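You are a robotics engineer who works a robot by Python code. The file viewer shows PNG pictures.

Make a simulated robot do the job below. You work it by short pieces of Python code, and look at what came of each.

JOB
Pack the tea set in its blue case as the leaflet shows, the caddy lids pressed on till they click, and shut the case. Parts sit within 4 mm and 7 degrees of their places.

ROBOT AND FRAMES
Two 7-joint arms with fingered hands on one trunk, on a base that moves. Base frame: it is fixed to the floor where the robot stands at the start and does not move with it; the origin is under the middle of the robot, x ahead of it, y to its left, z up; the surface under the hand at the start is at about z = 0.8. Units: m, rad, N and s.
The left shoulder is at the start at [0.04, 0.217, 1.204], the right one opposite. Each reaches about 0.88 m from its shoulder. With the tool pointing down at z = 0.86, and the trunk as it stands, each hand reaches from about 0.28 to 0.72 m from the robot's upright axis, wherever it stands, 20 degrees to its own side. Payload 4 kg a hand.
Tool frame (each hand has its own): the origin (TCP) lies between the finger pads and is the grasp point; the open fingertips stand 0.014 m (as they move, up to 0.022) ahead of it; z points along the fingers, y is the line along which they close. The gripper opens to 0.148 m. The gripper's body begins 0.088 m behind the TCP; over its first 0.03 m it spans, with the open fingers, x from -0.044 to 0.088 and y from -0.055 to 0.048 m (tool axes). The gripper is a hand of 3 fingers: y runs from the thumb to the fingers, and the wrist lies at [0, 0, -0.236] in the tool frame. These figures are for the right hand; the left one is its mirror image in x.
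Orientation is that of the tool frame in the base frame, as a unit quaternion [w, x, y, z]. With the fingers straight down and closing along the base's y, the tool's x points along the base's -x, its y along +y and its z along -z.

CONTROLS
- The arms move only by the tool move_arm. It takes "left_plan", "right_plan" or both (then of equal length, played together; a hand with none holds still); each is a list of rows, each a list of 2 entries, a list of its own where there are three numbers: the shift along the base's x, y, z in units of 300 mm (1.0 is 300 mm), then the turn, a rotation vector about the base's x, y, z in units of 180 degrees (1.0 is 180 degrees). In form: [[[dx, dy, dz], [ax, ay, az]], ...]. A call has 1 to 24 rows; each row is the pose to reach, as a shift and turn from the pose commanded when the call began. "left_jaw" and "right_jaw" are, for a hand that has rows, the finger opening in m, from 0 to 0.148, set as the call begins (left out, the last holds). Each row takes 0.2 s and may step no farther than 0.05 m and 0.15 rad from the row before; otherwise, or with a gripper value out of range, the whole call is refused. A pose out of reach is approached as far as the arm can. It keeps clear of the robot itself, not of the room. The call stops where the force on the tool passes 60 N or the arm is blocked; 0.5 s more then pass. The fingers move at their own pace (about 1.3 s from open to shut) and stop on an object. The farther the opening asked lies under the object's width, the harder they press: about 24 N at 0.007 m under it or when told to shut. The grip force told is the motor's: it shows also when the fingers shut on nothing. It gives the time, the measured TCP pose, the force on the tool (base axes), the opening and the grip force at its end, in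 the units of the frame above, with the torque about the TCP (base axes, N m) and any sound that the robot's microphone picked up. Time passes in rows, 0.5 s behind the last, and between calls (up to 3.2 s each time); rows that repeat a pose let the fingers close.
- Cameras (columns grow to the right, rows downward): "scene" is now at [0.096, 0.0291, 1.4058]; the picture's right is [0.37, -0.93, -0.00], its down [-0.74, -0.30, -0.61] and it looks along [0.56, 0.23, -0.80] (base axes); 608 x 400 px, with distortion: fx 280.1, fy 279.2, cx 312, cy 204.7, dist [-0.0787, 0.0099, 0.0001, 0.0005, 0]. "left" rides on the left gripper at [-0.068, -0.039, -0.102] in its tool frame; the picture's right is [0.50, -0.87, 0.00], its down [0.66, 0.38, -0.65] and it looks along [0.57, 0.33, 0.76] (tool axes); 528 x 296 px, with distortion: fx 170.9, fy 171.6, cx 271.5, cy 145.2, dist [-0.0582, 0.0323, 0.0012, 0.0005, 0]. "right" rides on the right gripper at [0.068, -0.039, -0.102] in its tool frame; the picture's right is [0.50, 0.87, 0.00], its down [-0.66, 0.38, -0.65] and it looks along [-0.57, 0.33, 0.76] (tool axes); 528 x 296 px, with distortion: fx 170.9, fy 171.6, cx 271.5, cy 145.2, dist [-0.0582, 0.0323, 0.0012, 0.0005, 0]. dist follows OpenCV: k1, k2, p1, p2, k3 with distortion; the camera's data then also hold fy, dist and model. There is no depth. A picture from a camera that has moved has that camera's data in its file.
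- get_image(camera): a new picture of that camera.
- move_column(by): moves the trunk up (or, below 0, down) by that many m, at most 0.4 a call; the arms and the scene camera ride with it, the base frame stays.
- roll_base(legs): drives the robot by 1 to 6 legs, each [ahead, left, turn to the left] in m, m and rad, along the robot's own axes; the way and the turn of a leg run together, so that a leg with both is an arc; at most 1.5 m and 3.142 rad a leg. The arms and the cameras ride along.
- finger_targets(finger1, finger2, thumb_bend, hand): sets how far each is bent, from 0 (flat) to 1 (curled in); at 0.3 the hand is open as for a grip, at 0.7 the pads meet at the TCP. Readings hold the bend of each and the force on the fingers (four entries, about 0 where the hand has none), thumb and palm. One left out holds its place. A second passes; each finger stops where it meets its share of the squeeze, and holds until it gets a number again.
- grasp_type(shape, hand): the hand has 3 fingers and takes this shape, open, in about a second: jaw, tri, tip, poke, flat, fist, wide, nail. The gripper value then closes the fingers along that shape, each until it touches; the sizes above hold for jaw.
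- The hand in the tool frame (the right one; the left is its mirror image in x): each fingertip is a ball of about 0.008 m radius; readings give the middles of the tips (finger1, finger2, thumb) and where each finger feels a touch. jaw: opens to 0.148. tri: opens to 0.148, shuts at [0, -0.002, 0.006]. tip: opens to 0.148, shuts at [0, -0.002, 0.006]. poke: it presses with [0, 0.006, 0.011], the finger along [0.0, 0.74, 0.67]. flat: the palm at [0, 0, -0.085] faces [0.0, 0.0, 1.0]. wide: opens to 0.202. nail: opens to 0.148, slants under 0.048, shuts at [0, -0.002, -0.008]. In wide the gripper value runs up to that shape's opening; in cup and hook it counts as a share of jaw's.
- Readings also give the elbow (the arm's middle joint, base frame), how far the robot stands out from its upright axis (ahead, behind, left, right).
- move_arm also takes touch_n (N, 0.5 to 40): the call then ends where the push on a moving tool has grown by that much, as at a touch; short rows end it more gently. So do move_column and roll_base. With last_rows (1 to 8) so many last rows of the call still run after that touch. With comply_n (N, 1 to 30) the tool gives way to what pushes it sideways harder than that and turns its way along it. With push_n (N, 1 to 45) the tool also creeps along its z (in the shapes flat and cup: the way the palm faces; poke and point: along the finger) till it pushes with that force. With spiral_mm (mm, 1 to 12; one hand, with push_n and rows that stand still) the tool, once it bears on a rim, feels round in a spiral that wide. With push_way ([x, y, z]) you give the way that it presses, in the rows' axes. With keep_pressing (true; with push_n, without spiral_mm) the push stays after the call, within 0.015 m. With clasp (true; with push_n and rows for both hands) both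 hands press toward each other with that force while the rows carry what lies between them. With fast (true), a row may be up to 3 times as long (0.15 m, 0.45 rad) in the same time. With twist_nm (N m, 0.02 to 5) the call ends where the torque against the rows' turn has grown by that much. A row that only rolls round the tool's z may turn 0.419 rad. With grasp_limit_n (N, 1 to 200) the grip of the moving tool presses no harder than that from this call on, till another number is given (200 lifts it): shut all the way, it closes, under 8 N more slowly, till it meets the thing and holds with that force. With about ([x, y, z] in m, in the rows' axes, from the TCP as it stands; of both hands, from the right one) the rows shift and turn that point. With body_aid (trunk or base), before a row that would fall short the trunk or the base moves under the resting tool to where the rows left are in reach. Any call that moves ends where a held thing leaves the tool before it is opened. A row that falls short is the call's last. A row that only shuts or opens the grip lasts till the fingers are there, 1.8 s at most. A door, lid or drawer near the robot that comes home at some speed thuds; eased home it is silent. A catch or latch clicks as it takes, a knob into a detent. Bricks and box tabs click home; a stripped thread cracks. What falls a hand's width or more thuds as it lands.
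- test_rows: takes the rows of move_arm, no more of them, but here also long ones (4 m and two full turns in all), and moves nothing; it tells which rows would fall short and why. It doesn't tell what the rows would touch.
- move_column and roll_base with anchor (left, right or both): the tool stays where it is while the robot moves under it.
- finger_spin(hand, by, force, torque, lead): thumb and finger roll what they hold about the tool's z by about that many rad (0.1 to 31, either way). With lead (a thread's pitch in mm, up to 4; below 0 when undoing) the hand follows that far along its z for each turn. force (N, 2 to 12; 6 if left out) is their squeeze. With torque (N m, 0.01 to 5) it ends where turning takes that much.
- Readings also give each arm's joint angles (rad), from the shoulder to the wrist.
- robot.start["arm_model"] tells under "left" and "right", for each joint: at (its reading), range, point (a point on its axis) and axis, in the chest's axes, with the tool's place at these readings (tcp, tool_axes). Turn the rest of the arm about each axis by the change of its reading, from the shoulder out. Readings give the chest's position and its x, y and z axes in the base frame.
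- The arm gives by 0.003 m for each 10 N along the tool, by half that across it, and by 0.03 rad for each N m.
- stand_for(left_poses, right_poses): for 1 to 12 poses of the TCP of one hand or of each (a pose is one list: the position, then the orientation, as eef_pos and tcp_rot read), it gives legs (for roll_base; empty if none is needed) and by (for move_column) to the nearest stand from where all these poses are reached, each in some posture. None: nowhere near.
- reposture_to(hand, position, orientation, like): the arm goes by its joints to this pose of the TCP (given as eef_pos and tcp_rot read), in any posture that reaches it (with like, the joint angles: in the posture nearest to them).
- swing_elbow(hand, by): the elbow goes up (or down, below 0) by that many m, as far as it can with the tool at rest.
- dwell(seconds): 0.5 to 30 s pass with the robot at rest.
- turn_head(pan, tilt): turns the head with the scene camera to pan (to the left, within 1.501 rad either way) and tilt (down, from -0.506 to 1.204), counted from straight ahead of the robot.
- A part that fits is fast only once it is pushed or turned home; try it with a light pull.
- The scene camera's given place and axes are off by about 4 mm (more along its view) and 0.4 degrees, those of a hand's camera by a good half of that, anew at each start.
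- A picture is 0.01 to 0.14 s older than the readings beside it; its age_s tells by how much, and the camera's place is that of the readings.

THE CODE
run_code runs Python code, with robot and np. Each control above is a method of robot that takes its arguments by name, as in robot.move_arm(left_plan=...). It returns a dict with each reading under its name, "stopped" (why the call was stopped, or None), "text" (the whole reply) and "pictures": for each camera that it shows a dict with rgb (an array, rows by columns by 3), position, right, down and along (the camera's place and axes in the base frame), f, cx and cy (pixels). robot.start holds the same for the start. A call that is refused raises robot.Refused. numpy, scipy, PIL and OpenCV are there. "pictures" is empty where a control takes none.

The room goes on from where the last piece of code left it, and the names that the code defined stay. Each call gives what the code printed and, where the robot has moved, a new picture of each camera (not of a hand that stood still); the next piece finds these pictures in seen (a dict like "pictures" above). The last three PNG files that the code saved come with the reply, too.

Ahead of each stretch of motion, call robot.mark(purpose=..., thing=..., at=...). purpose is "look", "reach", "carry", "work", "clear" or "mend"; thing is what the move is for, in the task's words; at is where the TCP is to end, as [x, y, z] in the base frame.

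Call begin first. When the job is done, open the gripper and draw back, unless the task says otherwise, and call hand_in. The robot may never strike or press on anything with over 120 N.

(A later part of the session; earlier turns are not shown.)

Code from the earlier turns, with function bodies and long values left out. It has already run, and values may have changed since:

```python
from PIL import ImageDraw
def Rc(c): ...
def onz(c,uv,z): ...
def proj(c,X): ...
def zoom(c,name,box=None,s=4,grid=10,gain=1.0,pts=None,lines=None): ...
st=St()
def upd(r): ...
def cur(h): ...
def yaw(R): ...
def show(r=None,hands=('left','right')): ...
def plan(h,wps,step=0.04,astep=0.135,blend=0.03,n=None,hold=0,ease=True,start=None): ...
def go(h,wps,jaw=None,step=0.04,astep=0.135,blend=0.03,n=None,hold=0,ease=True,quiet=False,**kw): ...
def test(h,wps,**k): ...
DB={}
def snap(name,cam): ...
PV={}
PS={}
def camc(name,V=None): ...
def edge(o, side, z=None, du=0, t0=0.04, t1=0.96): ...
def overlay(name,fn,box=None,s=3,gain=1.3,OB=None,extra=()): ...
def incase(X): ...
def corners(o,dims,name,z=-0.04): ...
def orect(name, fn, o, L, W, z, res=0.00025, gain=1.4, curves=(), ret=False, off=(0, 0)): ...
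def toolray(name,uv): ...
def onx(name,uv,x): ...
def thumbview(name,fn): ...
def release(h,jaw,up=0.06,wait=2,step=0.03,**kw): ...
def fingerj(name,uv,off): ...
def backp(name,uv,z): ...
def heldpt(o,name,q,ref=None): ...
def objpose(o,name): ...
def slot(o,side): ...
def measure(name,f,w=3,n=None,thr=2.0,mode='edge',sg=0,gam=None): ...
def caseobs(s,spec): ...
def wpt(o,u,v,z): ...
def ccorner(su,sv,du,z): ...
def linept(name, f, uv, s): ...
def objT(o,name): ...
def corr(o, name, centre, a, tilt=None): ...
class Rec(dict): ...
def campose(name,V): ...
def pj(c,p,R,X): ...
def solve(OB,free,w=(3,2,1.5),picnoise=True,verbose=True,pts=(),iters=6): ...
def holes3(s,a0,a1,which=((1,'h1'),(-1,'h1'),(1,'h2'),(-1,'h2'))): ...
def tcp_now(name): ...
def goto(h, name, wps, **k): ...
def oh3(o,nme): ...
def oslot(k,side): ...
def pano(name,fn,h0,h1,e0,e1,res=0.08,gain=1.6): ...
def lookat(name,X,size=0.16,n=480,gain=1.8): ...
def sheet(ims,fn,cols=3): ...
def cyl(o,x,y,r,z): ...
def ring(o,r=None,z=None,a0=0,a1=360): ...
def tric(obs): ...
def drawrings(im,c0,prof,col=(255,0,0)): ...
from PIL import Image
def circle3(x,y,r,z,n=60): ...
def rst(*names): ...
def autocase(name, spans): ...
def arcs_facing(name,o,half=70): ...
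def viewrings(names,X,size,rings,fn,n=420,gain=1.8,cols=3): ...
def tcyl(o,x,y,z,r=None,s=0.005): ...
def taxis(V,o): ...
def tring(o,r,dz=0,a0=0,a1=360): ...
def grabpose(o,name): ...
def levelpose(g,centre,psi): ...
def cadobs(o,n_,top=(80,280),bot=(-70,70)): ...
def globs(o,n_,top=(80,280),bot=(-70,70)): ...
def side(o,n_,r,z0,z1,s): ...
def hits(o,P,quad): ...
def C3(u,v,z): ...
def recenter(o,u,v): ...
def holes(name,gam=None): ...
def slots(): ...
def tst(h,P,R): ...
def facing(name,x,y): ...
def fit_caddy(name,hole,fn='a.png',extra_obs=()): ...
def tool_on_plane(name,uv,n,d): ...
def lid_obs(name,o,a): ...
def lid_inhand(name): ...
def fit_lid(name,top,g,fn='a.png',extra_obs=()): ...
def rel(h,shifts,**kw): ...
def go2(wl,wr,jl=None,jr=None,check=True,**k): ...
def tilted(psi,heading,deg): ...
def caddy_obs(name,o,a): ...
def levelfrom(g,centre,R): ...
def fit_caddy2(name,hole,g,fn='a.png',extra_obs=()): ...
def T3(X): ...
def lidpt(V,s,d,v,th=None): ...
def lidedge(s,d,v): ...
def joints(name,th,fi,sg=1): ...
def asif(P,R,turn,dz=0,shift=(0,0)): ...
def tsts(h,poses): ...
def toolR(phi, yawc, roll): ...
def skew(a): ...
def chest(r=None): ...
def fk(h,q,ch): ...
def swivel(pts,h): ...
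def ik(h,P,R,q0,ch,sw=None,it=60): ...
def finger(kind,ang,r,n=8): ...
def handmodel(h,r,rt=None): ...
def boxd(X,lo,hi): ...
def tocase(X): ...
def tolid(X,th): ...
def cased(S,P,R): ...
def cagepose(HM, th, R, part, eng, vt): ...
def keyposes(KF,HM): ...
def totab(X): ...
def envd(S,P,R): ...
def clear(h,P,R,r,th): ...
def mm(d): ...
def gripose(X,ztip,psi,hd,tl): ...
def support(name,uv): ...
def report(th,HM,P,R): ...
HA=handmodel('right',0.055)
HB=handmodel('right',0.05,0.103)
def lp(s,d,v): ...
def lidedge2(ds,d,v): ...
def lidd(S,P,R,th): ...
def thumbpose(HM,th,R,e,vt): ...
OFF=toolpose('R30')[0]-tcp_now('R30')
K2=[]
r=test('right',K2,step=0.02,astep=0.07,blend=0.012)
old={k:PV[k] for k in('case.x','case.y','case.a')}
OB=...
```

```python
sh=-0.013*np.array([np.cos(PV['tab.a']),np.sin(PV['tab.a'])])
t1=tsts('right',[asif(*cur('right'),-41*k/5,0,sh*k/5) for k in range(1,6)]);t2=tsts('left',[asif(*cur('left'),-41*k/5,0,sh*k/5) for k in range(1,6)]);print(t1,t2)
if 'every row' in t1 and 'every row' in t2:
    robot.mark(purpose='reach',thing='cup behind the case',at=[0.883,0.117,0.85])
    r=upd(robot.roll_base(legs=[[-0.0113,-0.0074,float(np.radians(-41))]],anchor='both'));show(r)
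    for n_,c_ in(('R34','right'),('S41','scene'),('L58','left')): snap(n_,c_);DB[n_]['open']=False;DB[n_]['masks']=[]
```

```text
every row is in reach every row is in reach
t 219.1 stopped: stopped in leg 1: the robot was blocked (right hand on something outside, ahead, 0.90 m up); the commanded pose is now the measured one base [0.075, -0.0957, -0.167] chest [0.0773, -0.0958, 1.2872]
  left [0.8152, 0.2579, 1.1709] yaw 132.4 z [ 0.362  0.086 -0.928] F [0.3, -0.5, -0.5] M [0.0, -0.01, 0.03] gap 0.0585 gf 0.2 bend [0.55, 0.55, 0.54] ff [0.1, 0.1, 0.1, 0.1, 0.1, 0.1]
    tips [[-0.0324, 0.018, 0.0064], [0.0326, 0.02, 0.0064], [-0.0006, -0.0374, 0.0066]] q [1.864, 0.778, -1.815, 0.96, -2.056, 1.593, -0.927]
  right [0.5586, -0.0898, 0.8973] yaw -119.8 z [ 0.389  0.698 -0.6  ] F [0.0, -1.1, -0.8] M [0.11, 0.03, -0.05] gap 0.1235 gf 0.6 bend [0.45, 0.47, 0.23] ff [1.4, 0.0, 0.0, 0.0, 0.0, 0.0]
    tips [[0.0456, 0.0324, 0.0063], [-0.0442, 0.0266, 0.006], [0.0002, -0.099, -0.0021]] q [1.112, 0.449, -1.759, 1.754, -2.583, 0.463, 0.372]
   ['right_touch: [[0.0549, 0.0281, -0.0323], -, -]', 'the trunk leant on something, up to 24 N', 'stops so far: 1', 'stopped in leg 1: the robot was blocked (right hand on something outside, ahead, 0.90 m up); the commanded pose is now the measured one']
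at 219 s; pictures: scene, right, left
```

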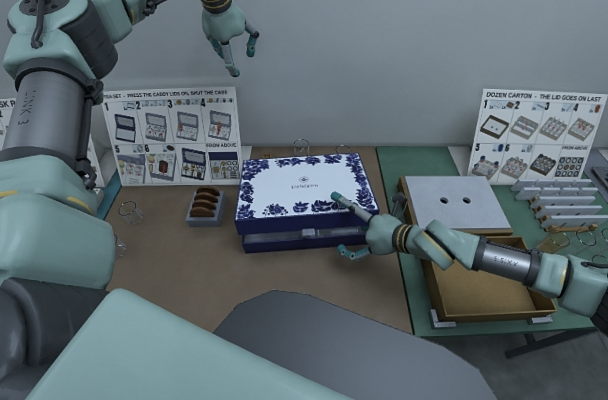

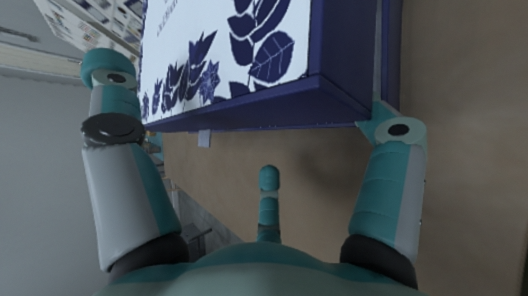

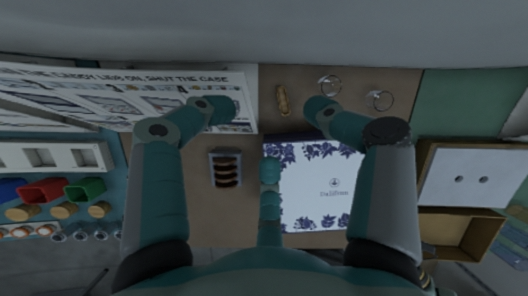

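```python
import inspect
import dis
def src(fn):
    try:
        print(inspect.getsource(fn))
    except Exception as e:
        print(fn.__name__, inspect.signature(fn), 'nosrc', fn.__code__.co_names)
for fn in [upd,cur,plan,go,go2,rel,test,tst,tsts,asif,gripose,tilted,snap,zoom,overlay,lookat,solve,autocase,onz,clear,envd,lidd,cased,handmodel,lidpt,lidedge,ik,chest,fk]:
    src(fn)
```

```text
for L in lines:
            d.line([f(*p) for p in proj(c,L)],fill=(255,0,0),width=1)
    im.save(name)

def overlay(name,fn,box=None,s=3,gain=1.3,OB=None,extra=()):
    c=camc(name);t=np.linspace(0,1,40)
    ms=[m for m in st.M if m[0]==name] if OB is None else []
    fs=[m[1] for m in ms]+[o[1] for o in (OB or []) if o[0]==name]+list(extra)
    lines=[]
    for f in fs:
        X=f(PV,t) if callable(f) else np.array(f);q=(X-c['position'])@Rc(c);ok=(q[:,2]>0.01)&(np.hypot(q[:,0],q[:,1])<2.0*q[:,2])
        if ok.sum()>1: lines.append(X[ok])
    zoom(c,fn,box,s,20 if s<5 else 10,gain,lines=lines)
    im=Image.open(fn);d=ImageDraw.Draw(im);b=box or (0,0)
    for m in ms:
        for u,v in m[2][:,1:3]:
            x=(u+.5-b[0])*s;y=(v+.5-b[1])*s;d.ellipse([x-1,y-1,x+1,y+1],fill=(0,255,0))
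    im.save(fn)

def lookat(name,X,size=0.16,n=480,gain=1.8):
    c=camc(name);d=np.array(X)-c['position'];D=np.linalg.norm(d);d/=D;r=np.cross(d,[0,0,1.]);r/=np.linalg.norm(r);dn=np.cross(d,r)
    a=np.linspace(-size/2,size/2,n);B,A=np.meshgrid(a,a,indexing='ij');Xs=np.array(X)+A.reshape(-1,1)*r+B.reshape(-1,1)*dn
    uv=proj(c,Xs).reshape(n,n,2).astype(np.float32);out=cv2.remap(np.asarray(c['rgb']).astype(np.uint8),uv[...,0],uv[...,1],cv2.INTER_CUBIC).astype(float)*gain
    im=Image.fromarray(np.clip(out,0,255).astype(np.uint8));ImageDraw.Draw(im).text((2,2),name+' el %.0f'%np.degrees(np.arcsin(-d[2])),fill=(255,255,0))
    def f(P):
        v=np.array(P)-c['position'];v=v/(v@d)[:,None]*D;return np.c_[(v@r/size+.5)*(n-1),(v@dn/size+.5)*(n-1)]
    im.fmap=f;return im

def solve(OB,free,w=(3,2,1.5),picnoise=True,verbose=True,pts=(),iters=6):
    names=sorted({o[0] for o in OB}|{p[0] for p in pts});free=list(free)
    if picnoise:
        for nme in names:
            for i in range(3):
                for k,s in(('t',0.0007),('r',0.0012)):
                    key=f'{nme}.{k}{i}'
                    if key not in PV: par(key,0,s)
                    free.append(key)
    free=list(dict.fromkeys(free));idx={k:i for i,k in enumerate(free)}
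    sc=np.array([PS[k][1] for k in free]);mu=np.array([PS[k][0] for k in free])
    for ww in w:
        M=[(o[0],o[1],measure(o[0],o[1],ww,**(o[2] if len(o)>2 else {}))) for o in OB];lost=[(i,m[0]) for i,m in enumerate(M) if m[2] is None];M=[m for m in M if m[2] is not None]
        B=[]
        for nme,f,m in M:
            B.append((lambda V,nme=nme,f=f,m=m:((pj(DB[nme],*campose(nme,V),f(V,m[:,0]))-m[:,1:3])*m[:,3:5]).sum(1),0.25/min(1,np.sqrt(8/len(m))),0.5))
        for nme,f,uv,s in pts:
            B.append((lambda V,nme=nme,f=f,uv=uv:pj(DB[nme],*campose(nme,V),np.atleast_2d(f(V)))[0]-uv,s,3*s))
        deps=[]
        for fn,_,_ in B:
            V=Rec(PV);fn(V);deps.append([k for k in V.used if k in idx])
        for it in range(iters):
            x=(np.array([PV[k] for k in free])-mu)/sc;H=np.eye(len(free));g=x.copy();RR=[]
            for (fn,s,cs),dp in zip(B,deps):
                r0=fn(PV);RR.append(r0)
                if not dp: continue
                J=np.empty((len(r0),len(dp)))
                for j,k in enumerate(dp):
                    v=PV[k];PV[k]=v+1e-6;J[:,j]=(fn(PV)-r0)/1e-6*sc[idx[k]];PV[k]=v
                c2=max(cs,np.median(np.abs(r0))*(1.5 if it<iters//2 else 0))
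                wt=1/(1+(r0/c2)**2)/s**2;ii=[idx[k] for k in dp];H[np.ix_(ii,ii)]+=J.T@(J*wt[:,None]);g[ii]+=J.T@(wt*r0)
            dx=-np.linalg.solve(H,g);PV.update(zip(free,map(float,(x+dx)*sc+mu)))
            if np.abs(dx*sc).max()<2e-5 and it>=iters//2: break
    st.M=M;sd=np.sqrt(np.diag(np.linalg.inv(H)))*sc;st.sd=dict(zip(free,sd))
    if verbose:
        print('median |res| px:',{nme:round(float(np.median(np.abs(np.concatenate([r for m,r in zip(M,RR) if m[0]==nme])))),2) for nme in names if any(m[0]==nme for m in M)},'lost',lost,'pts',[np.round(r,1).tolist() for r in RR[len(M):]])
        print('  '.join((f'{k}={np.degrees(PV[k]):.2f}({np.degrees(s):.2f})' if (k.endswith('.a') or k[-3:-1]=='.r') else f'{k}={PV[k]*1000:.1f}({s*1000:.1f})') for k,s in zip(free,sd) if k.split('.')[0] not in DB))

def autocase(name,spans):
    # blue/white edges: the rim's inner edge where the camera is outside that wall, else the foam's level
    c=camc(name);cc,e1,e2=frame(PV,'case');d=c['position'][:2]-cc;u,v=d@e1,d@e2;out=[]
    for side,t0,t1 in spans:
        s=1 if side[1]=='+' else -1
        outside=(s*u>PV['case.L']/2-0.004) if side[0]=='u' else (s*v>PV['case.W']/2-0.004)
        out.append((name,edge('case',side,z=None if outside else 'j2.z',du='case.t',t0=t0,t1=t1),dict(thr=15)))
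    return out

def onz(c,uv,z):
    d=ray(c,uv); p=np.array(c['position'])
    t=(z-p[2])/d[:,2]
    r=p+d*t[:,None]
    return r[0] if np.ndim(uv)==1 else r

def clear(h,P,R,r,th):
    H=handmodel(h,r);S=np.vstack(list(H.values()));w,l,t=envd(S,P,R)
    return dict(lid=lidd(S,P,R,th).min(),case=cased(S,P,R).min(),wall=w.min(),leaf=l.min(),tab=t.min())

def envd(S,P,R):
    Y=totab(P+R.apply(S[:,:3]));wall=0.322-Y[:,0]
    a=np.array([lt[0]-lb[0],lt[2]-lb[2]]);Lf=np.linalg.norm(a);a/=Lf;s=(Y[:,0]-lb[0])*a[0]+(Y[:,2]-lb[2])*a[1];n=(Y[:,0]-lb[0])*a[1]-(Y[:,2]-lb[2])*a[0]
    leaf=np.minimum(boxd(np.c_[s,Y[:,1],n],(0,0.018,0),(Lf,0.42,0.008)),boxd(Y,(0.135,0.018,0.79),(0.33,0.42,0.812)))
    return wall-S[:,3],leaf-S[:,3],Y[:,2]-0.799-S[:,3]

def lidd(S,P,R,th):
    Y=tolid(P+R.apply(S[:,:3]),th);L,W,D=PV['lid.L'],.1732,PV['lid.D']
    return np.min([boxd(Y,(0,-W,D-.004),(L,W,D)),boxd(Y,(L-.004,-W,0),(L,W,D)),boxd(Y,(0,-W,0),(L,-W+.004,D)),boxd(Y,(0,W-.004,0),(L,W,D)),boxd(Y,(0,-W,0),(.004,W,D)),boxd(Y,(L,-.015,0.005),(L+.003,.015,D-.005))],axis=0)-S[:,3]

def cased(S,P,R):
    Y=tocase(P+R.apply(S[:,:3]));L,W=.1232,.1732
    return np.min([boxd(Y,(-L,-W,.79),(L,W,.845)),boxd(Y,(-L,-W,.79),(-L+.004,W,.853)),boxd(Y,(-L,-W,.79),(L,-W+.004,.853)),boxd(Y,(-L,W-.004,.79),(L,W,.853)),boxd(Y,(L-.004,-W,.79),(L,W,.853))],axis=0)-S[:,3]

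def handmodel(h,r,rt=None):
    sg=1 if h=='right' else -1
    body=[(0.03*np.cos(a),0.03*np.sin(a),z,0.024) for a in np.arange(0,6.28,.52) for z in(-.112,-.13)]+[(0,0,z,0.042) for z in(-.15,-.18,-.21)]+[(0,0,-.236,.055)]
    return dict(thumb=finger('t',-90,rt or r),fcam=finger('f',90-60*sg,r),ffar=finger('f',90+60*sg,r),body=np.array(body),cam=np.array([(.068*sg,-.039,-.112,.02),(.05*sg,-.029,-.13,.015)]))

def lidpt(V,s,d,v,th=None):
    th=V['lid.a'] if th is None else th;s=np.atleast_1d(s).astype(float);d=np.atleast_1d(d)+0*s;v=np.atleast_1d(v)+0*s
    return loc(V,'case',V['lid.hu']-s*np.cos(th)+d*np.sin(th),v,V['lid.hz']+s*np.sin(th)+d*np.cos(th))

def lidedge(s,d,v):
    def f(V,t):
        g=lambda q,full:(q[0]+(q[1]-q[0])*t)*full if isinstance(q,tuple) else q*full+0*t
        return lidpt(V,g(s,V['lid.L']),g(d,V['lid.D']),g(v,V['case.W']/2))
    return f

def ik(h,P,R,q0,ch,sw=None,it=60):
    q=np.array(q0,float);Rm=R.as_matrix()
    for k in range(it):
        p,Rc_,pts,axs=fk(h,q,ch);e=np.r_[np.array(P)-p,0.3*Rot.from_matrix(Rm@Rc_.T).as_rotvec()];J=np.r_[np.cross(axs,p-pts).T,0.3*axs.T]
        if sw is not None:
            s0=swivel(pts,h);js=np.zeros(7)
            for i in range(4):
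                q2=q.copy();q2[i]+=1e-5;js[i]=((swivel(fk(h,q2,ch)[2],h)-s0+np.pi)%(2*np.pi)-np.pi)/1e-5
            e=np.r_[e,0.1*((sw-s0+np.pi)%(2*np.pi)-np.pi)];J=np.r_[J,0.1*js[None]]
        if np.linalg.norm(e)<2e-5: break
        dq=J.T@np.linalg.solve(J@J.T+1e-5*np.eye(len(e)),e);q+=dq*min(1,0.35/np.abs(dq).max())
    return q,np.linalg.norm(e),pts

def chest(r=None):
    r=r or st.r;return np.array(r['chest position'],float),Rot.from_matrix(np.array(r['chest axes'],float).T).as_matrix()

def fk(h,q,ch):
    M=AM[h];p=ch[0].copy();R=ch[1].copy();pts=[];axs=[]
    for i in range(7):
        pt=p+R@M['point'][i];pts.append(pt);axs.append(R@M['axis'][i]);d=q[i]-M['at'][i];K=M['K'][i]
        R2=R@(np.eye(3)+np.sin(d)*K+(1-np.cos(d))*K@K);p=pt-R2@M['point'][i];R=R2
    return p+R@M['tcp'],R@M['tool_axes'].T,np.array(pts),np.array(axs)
at 219 s; pictures: none, as the robot has not moved
```

```python
zoom(camc('S41'),'/tmp/a.png',None,2,40,1.3)
zoom(camc('L58'),'/tmp/b.png',None,2,40,1.3)
zoom(camc('R34'),'/tmp/c.png',None,2,40,1.3)
```

```text
at 219 s; pictures: a.png, b.png, c.png
```

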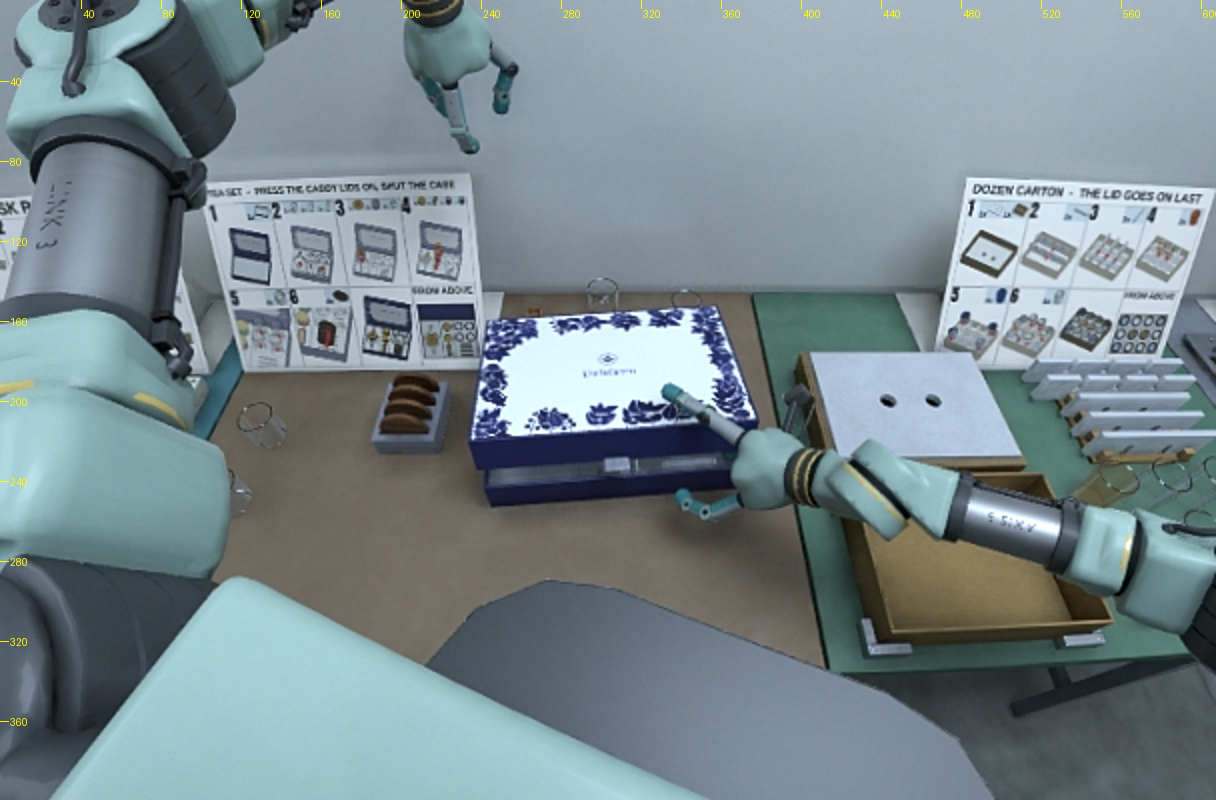

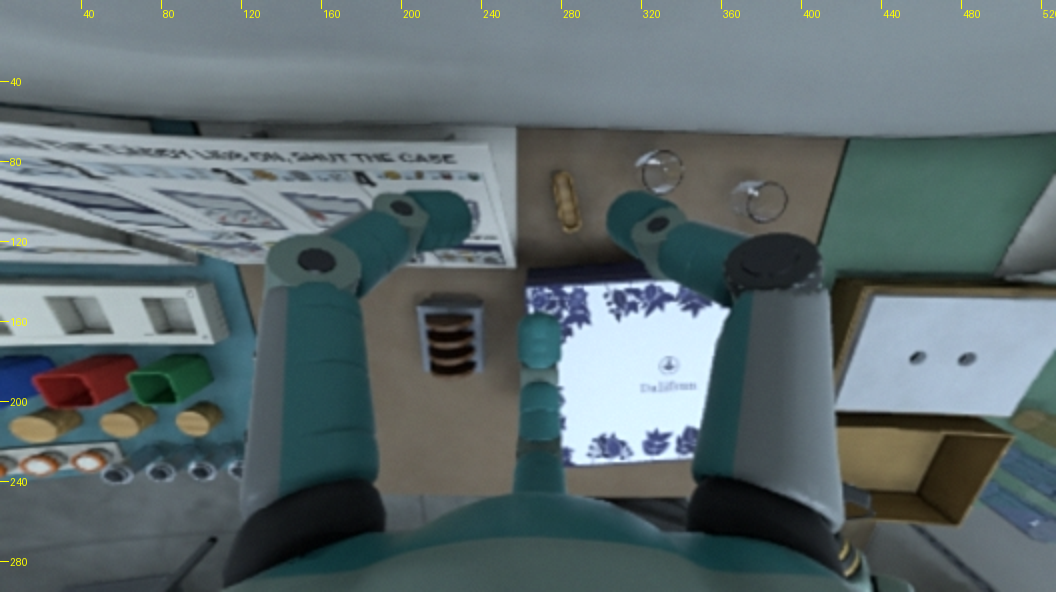

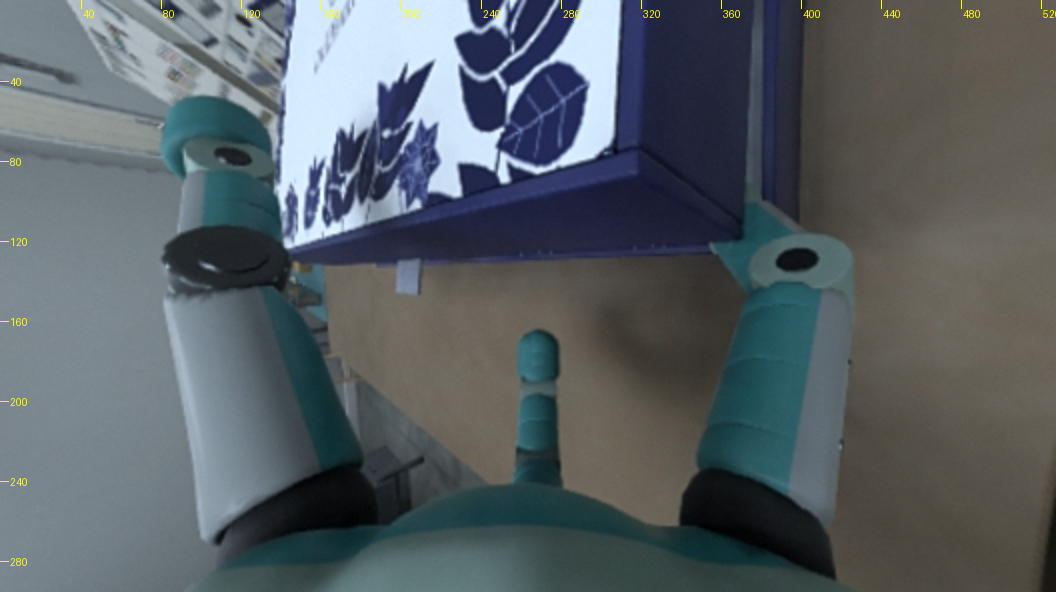

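```python
for n,c in DB.items():
    r=c.get('r',{});b=r.get('robot x, y, heading')
    if b is None: continue
    X=np.array([b[0]+0.15,b[1],0.8]);q=(X-c['position'])@Rc(c)
    if q[2]>0.05:
        uv=proj(c,X[None])[0];H,W=c['rgb'].shape[:2]
        if 0<uv[0]<W and 0<uv[1]<H and np.hypot(q[0],q[1])<1.9*q[2]: print(n,np.round(uv),np.round(c['position'],3),b,r.get('chest position'),r.get('head pan, tilt'))
```

```text
S4 [341. 385.] [0.096 0.03  1.405] [0.0009, -0.0061, 0.004] [0.0057, 0.0014, 1.2033] [0.38, 0.915]
S5 [341. 385.] [0.096 0.03  1.405] [0.0009, -0.0061, 0.004] [0.0058, 0.0013, 1.2035] [0.38, 0.915]
S6 [335. 383.] [ 0.171 -0.063  1.405] [0.0747, -0.0877, -0.002] [0.0803, -0.0911, 1.202] [0.38, 0.915]
L6 [356. 224.] [0.726 0.032 1.005] [0.0747, -0.0877, -0.002] [0.083, -0.0943, 1.203] [0.38, 0.915]
S7 [334. 384.] [ 0.174 -0.066  1.405] [0.0747, -0.0877, -0.002] [0.083, -0.0943, 1.203] [0.38, 0.915]
L7 [364. 251.] [0.727 0.036 0.938] [0.0747, -0.0877, -0.002] [0.0832, -0.0944, 1.203] [0.38, 0.915]
L8 [355. 224.] [0.726 0.036 1.007] [0.0747, -0.0877, -0.002] [0.0829, -0.0944, 1.203] [0.38, 0.915]
S8 [334. 383.] [ 0.171 -0.064  1.405] [0.0747, -0.0877, -0.002] [0.0802, -0.0914, 1.2022] [0.38, 0.915]
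L12 [304. 227.] [0.303 0.394 1.008] [0.0747, -0.0877, -0.002] [0.0811, -0.092, 1.2868] [0.38, 0.915]
S9 [332. 387.] [ 0.171 -0.064  1.489] [0.0747, -0.0877, -0.002] [0.0811, -0.092, 1.2868] [0.38, 0.915]
L13 [306. 237.] [0.304 0.395 0.977] [0.0747, -0.0877, -0.002] [0.0811, -0.092, 1.2866] [0.38, 0.915]
L14 [303. 227.] [0.307 0.393 1.004] [0.0747, -0.0877, -0.002] [0.0811, -0.092, 1.2866] [0.38, 0.915]
S10 [332. 387.] [ 0.171 -0.064  1.489] [0.0747, -0.0877, -0.002] [0.0811, -0.092, 1.2866] [0.38, 0.915]
S11 [331. 387.] [ 0.174 -0.066  1.489] [0.0747, -0.0877, -0.002] [0.0827, -0.0934, 1.287] [0.38, 0.915]
S12 [331. 387.] [ 0.174 -0.066  1.489] [0.0747, -0.0877, -0.002] [0.083, -0.0933, 1.287] [0.38, 0.915]
S13 [331. 387.] [ 0.174 -0.066  1.489] [0.0747, -0.0877, -0.002] [0.0829, -0.0934, 1.287] [0.38, 0.915]
S14 [331. 387.] [ 0.174 -0.067  1.489] [0.0747, -0.0877, -0.003] [0.0831, -0.094, 1.2865] [0.38, 0.915]
L20 [151. 222.] [0.311 0.365 0.969] [0.0747, -0.0877, -0.002] [0.0818, -0.0913, 1.2065] [0.38, 0.915]
S15 [334. 384.] [ 0.171 -0.064  1.407] [0.0747, -0.0877, -0.002] [0.0818, -0.0913, 1.2065] [0.38, 0.915]
L21 [142. 239.] [0.316 0.366 0.935] [0.0747, -0.0877, -0.002] [0.082, -0.0914, 1.2066] [0.38, 0.915]
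L22 [155. 215.] [0.316 0.366 0.986] [0.0747, -0.0877, -0.002] [0.0819, -0.0914, 1.2066] [0.38, 0.915]
S16 [334. 384.] [ 0.171 -0.064  1.407] [0.0747, -0.0877, -0.002] [0.0819, -0.0914, 1.2066] [0.38, 0.915]
L23 [155. 215.] [0.316 0.366 0.986] [0.0747, -0.0877, -0.002] [0.0819, -0.0914, 1.2066] [0.38, 0.915]
S17 [334. 384.] [ 0.174 -0.066  1.407] [0.0747, -0.0877, -0.002] [0.0835, -0.095, 1.2059] [0.38, 0.915]
S18 [333. 384.] [ 0.174 -0.067  1.407] [0.0748, -0.0877, -0.003] [0.0826, -0.0943, 1.2046] [0.38, 0.915]
S19 [334. 384.] [ 0.173 -0.066  1.407] [0.0747, -0.0877, -0.002] [0.0819, -0.0939, 1.2039] [0.38, 0.915]
L27 [281. 173.] [ 0.464 -0.002  1.015] [0.0747, -0.0877, -0.002] [0.0816, -0.094, 1.2039] [0.38, 0.915]
S20 [334. 384.] [ 0.173 -0.066  1.407] [0.0747, -0.0877, -0.002] [0.0816, -0.094, 1.2039] [0.38, 0.915]
L28 [281. 203.] [ 0.462 -0.003  0.949] [0.0747, -0.0877, -0.002] [0.0815, -0.0939, 1.2039] [0.38, 0.915]
S21 [334. 384.] [ 0.173 -0.066  1.407] [0.0747, -0.0877, -0.002] [0.0815, -0.0939, 1.2039] [0.38, 0.915]
S22 [334. 384.] [ 0.174 -0.065  1.407] [0.0747, -0.0877, -0.002] [0.0829, -0.0932, 1.204] [0.38, 0.915]
S23 [334. 384.] [ 0.173 -0.065  1.407] [0.0747, -0.0877, -0.002] [0.0827, -0.0934, 1.204] [0.38, 0.915]
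L31 [173. 184.] [0.32  0.21  0.989] [0.0747, -0.0877, -0.002] [0.0806, -0.0922, 1.2832] [0.38, 0.915]
S24 [332. 387.] [ 0.172 -0.065  1.486] [0.0747, -0.0877, -0.002] [0.0806, -0.0922, 1.2832] [0.38, 0.915]
L32 [164. 197.] [0.321 0.207 0.958] [0.0747, -0.0877, -0.002] [0.0807, -0.0922, 1.2832] [0.38, 0.915]
L33 [ 47. 124.] [0.593 0.233 1.034] [0.0747, -0.0877, -0.002] [0.0824, -0.0932, 1.2866] [0.38, 0.915]
S25 [331. 387.] [ 0.174 -0.065  1.489] [0.0747, -0.0877, -0.002] [0.0824, -0.0932, 1.2866] [0.38, 0.915]
L34 [ 13. 137.] [0.596 0.232 0.992] [0.0747, -0.0877, -0.002] [0.0824, -0.0936, 1.2862] [0.38, 0.915]
S26 [331. 387.] [ 0.174 -0.065  1.489] [0.0747, -0.0877, -0.002] [0.0824, -0.0936, 1.2862] [0.38, 0.915]
L35 [ 12. 137.] [0.596 0.231 0.992] [0.0747, -0.0877, -0.002] [0.0819, -0.0939, 1.2863] [0.38, 0.915]
S27 [332. 387.] [ 0.171 -0.063  1.489] [0.0747, -0.0877, -0.002] [0.0796, -0.0912, 1.2866] [0.38, 0.915]
S28 [331. 387.] [ 0.174 -0.065  1.489] [0.0747, -0.0877, -0.002] [0.0834, -0.0935, 1.2869] [0.38, 0.915]
S29 [332. 387.] [ 0.172 -0.064  1.489] [0.0747, -0.0877, -0.002] [0.0814, -0.0919, 1.2861] [0.38, 0.915]
S30 [331. 387.] [ 0.174 -0.066  1.489] [0.0747, -0.0877, -0.002] [0.0837, -0.0938, 1.2866] [0.38, 0.915]
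S31 [332. 387.] [ 0.173 -0.064  1.489] [0.0747, -0.0877, -0.002] [0.0827, -0.0914, 1.2874] [0.38, 0.915]
S32 [331. 387.] [ 0.174 -0.066  1.49 ] [0.0747, -0.0877, -0.002] [0.0836, -0.094, 1.287] [0.38, 0.915]
R24 [495.  61.] [ 0.378 -0.246  0.989] [0.0747, -0.0877, -0.002] [0.0814, -0.0908, 1.2871] [0.38, 0.915]
S33 [332. 387.] [ 0.172 -0.064  1.489] [0.0747, -0.0877, -0.002] [0.0814, -0.0908, 1.2871] [0.38, 0.915]
S34 [332. 387.] [ 0.173 -0.062  1.489] [0.0747, -0.0877, -0.002] [0.0839, -0.0899, 1.2879] [0.38, 0.915]
R29 [445.  54.] [ 0.422 -0.333  1.132] [0.0747, -0.0877, -0.002] [0.0823, -0.0942, 1.2873] [0.38, 0.915]
S35 [331. 387.] [ 0.174 -0.066  1.489] [0.0747, -0.0877, -0.002] [0.0823, -0.0942, 1.2873] [0.38, 0.915]
L56 [317. 265.] [0.846 0.281 1.293] [0.0747, -0.0877, -0.002] [0.0825, -0.0938, 1.2873] [0.38, 0.915]
S36 [331. 387.] [ 0.174 -0.066  1.489] [0.0747, -0.0877, -0.002] [0.0825, -0.0938, 1.2873] [0.38, 0.915]
S37 [332. 388.] [ 0.175 -0.064  1.489] [0.0747, -0.0877, -0.002] [0.0827, -0.0925, 1.2873] [0.38, 0.915]
S38 [332. 388.] [ 0.175 -0.064  1.489] [0.0747, -0.0877, -0.002] [0.0828, -0.0924, 1.2873] [0.38, 0.915]
R32 [416. 269.] [ 0.714 -0.102  1.172] [0.0747, -0.0877, -0.002] [0.0835, -0.0917, 1.2899] [0.38, 0.915]
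S39 [331. 388.] [ 0.175 -0.064  1.491] [0.0747, -0.0877, -0.002] [0.0835, -0.0917, 1.2899] [0.38, 0.915]
S40 [331. 387.] [ 0.174 -0.065  1.49 ] [0.0747, -0.0877, -0.002] [0.0834, -0.0943, 1.2888] [0.38, 0.915]
L57 [317. 265.] [0.845 0.281 1.293] [0.0747, -0.0877, -0.002] [0.0834, -0.0943, 1.2888] [0.38, 0.915]
S41 [324. 383.] [ 0.172 -0.082  1.49 ] [0.075, -0.0957, -0.167] [0.0773, -0.0958, 1.2872] [0.38, 0.915]
L58 [319. 265.] [0.849 0.269 1.293] [0.075, -0.0957, -0.167] [0.0773, -0.0958, 1.2872] [0.38, 0.915]
at 219 s; pictures: none, as the robot has not moved
```

```python
ims=[]
for n in ['L27','L31','L20','R24']:
    zoom(camc(n),'/tmp/t.png',None,1.6,40,1.6);im=Image.open('/tmp/t.png').copy();ImageDraw.Draw(im).text((40,30),n,fill=(255,0,0));ims.append(im)
W,H=ims[0].size;M=Image.new('RGB',(2*W,2*H))
for i,im in enumerate(ims): M.paste(im,((i%2)*W,(i//2)*H))
M.save('/tmp/a.png')
ims=[]
for n in ['S23','S40']:
    zoom(camc(n),'/tmp/t.png',None,1.4,40,1.4);im=Image.open('/tmp/t.png').copy();ImageDraw.Draw(im).text((40,30),n,fill=(255,0,0));ims.append(im)
W,H=ims[0].size;M=Image.new('RGB',(2*W,H))
for i,im in enumerate(ims): M.paste(im,((i%2)*W,(i//2)*H))
M.save('/tmp/b.png')
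```

```text
at 219 s; pictures: a.png, t.png, b.png
```

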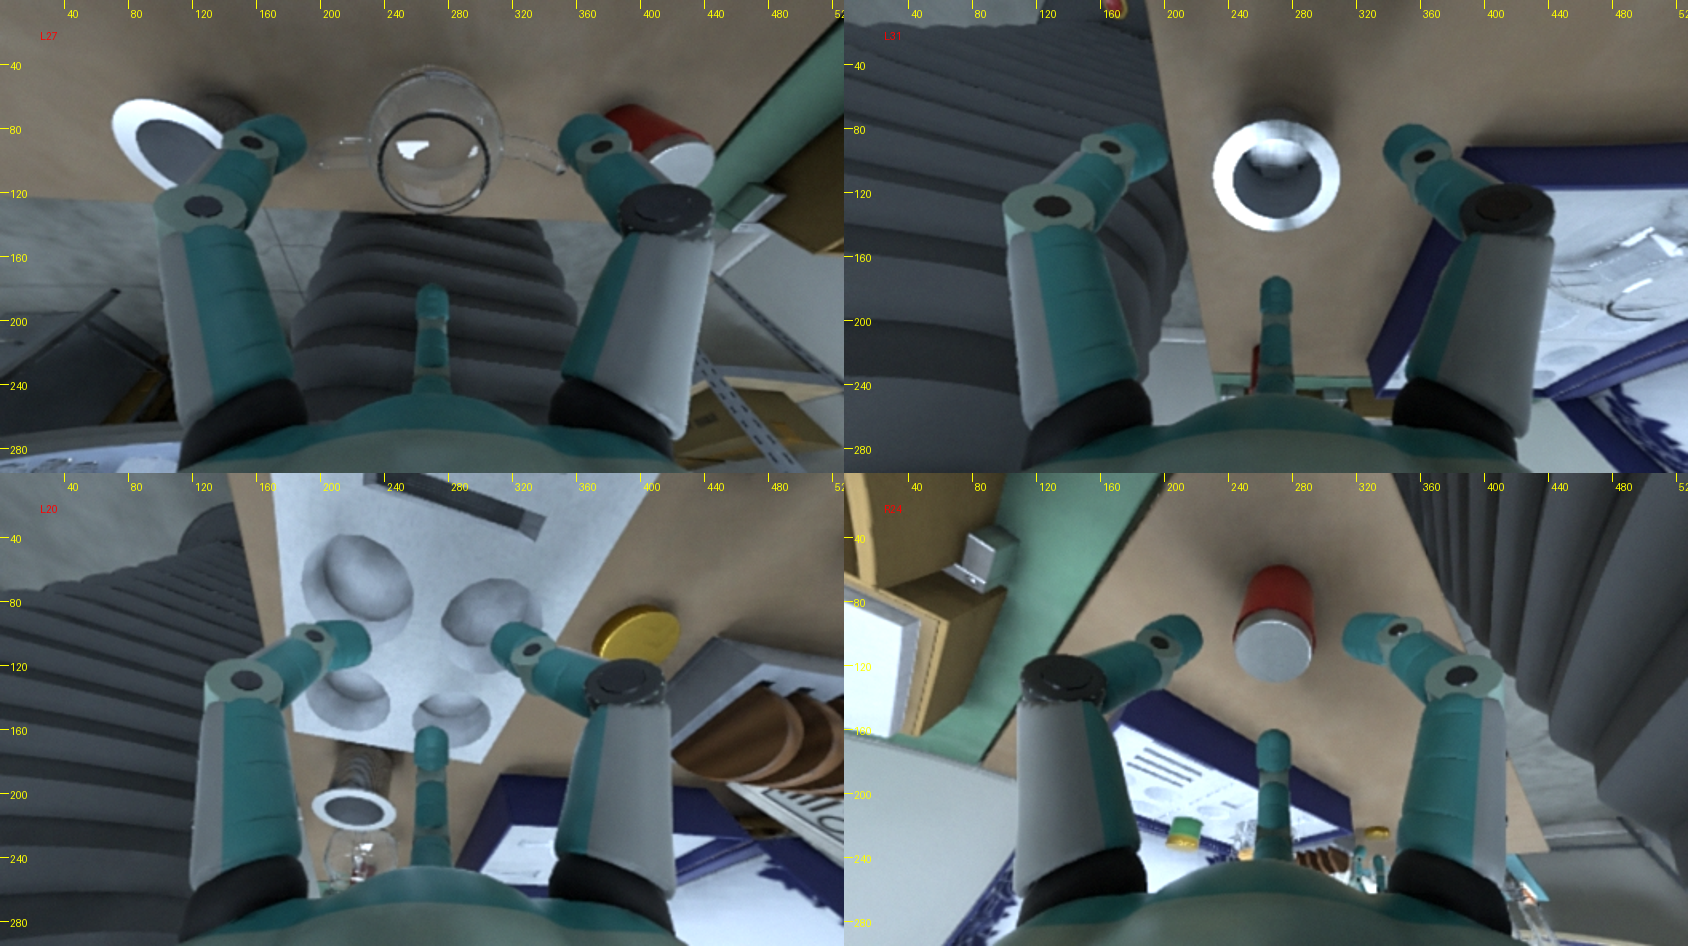

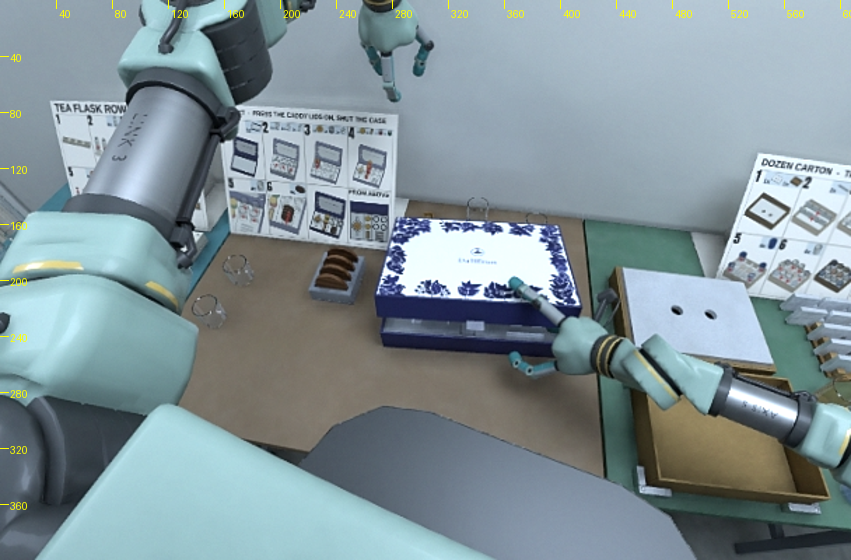

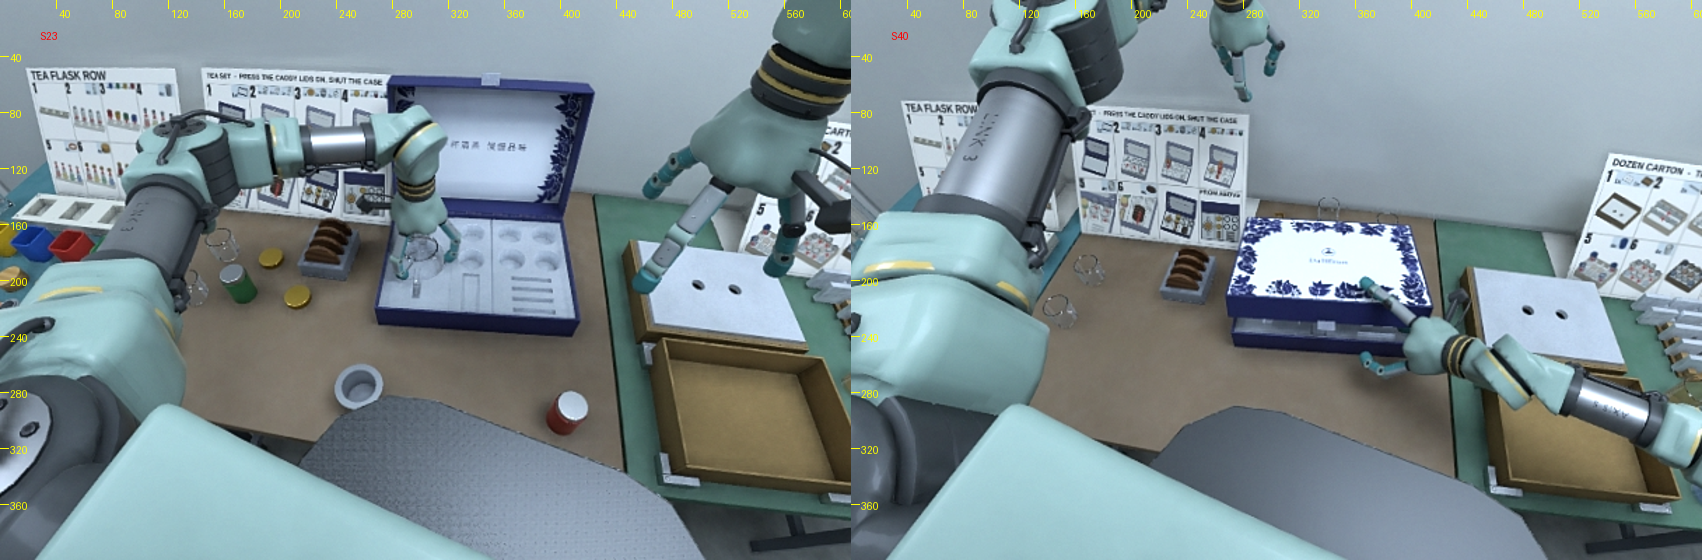

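```python
print({k:round(PV[k],4) for k in PV if k.startswith(('case.','lid.'))})
PV['lid.a']=np.radians(10)
def lidwire():
    return [lidedge((0,1),1,1),lidedge((0,1),1,-1),lidedge(1,1,(-1,1)),lidedge(0,1,(-1,1)),lidedge(1,0,(-1,1)),lidedge((0,1),0,-1),lidedge((0,1),0,1),lidedge(1,(0,1),-1),lidedge(1,(0,1),1)]
def casewire(z=None):
    L,W=.1232,.1732;o=[]
    for z in (0.799,0.853):
        for (a,b) in [((-L,-W),(-L,W)),((-L,-W),(L,-W)),((-L,W),(L,W))]:
            o.append(np.array([C3(a[0]+(b[0]-a[0])*t,a[1]+(b[1]-a[1])*t,z) for t in np.linspace(0,1,20)]))
    return o
overlay('S41','/tmp/a.png',(215,125,425,275),6,1.4,OB=[],extra=lidwire()+casewire())
overlay('R34','/tmp/b.png',(100,0,460,200),3.5,1.6,OB=[],extra=lidwire()+casewire())
overlay('L58','/tmp/c.png',(200,50,440,250),5,1.4,OB=[],extra=lidwire()+casewire())
```

```text
{'case.x': 0.6502, 'case.y': 0.0482, 'case.a': 0.3018, 'case.L': 0.2464, 'case.W': 0.3464, 'case.z': 0.8523, 'case.t': 0.004, 'case.fz': 0.8057, 'case.ft': 0.0057, 'case.bz': 0.7994, 'lid.a': 0.1834, 'lid.D': 0.0536, 'lid.L': 0.247, 'lid.hu': 0.1245, 'lid.hz': 0.8562}
at 219 s; pictures: a.png, b.png, c.png
```

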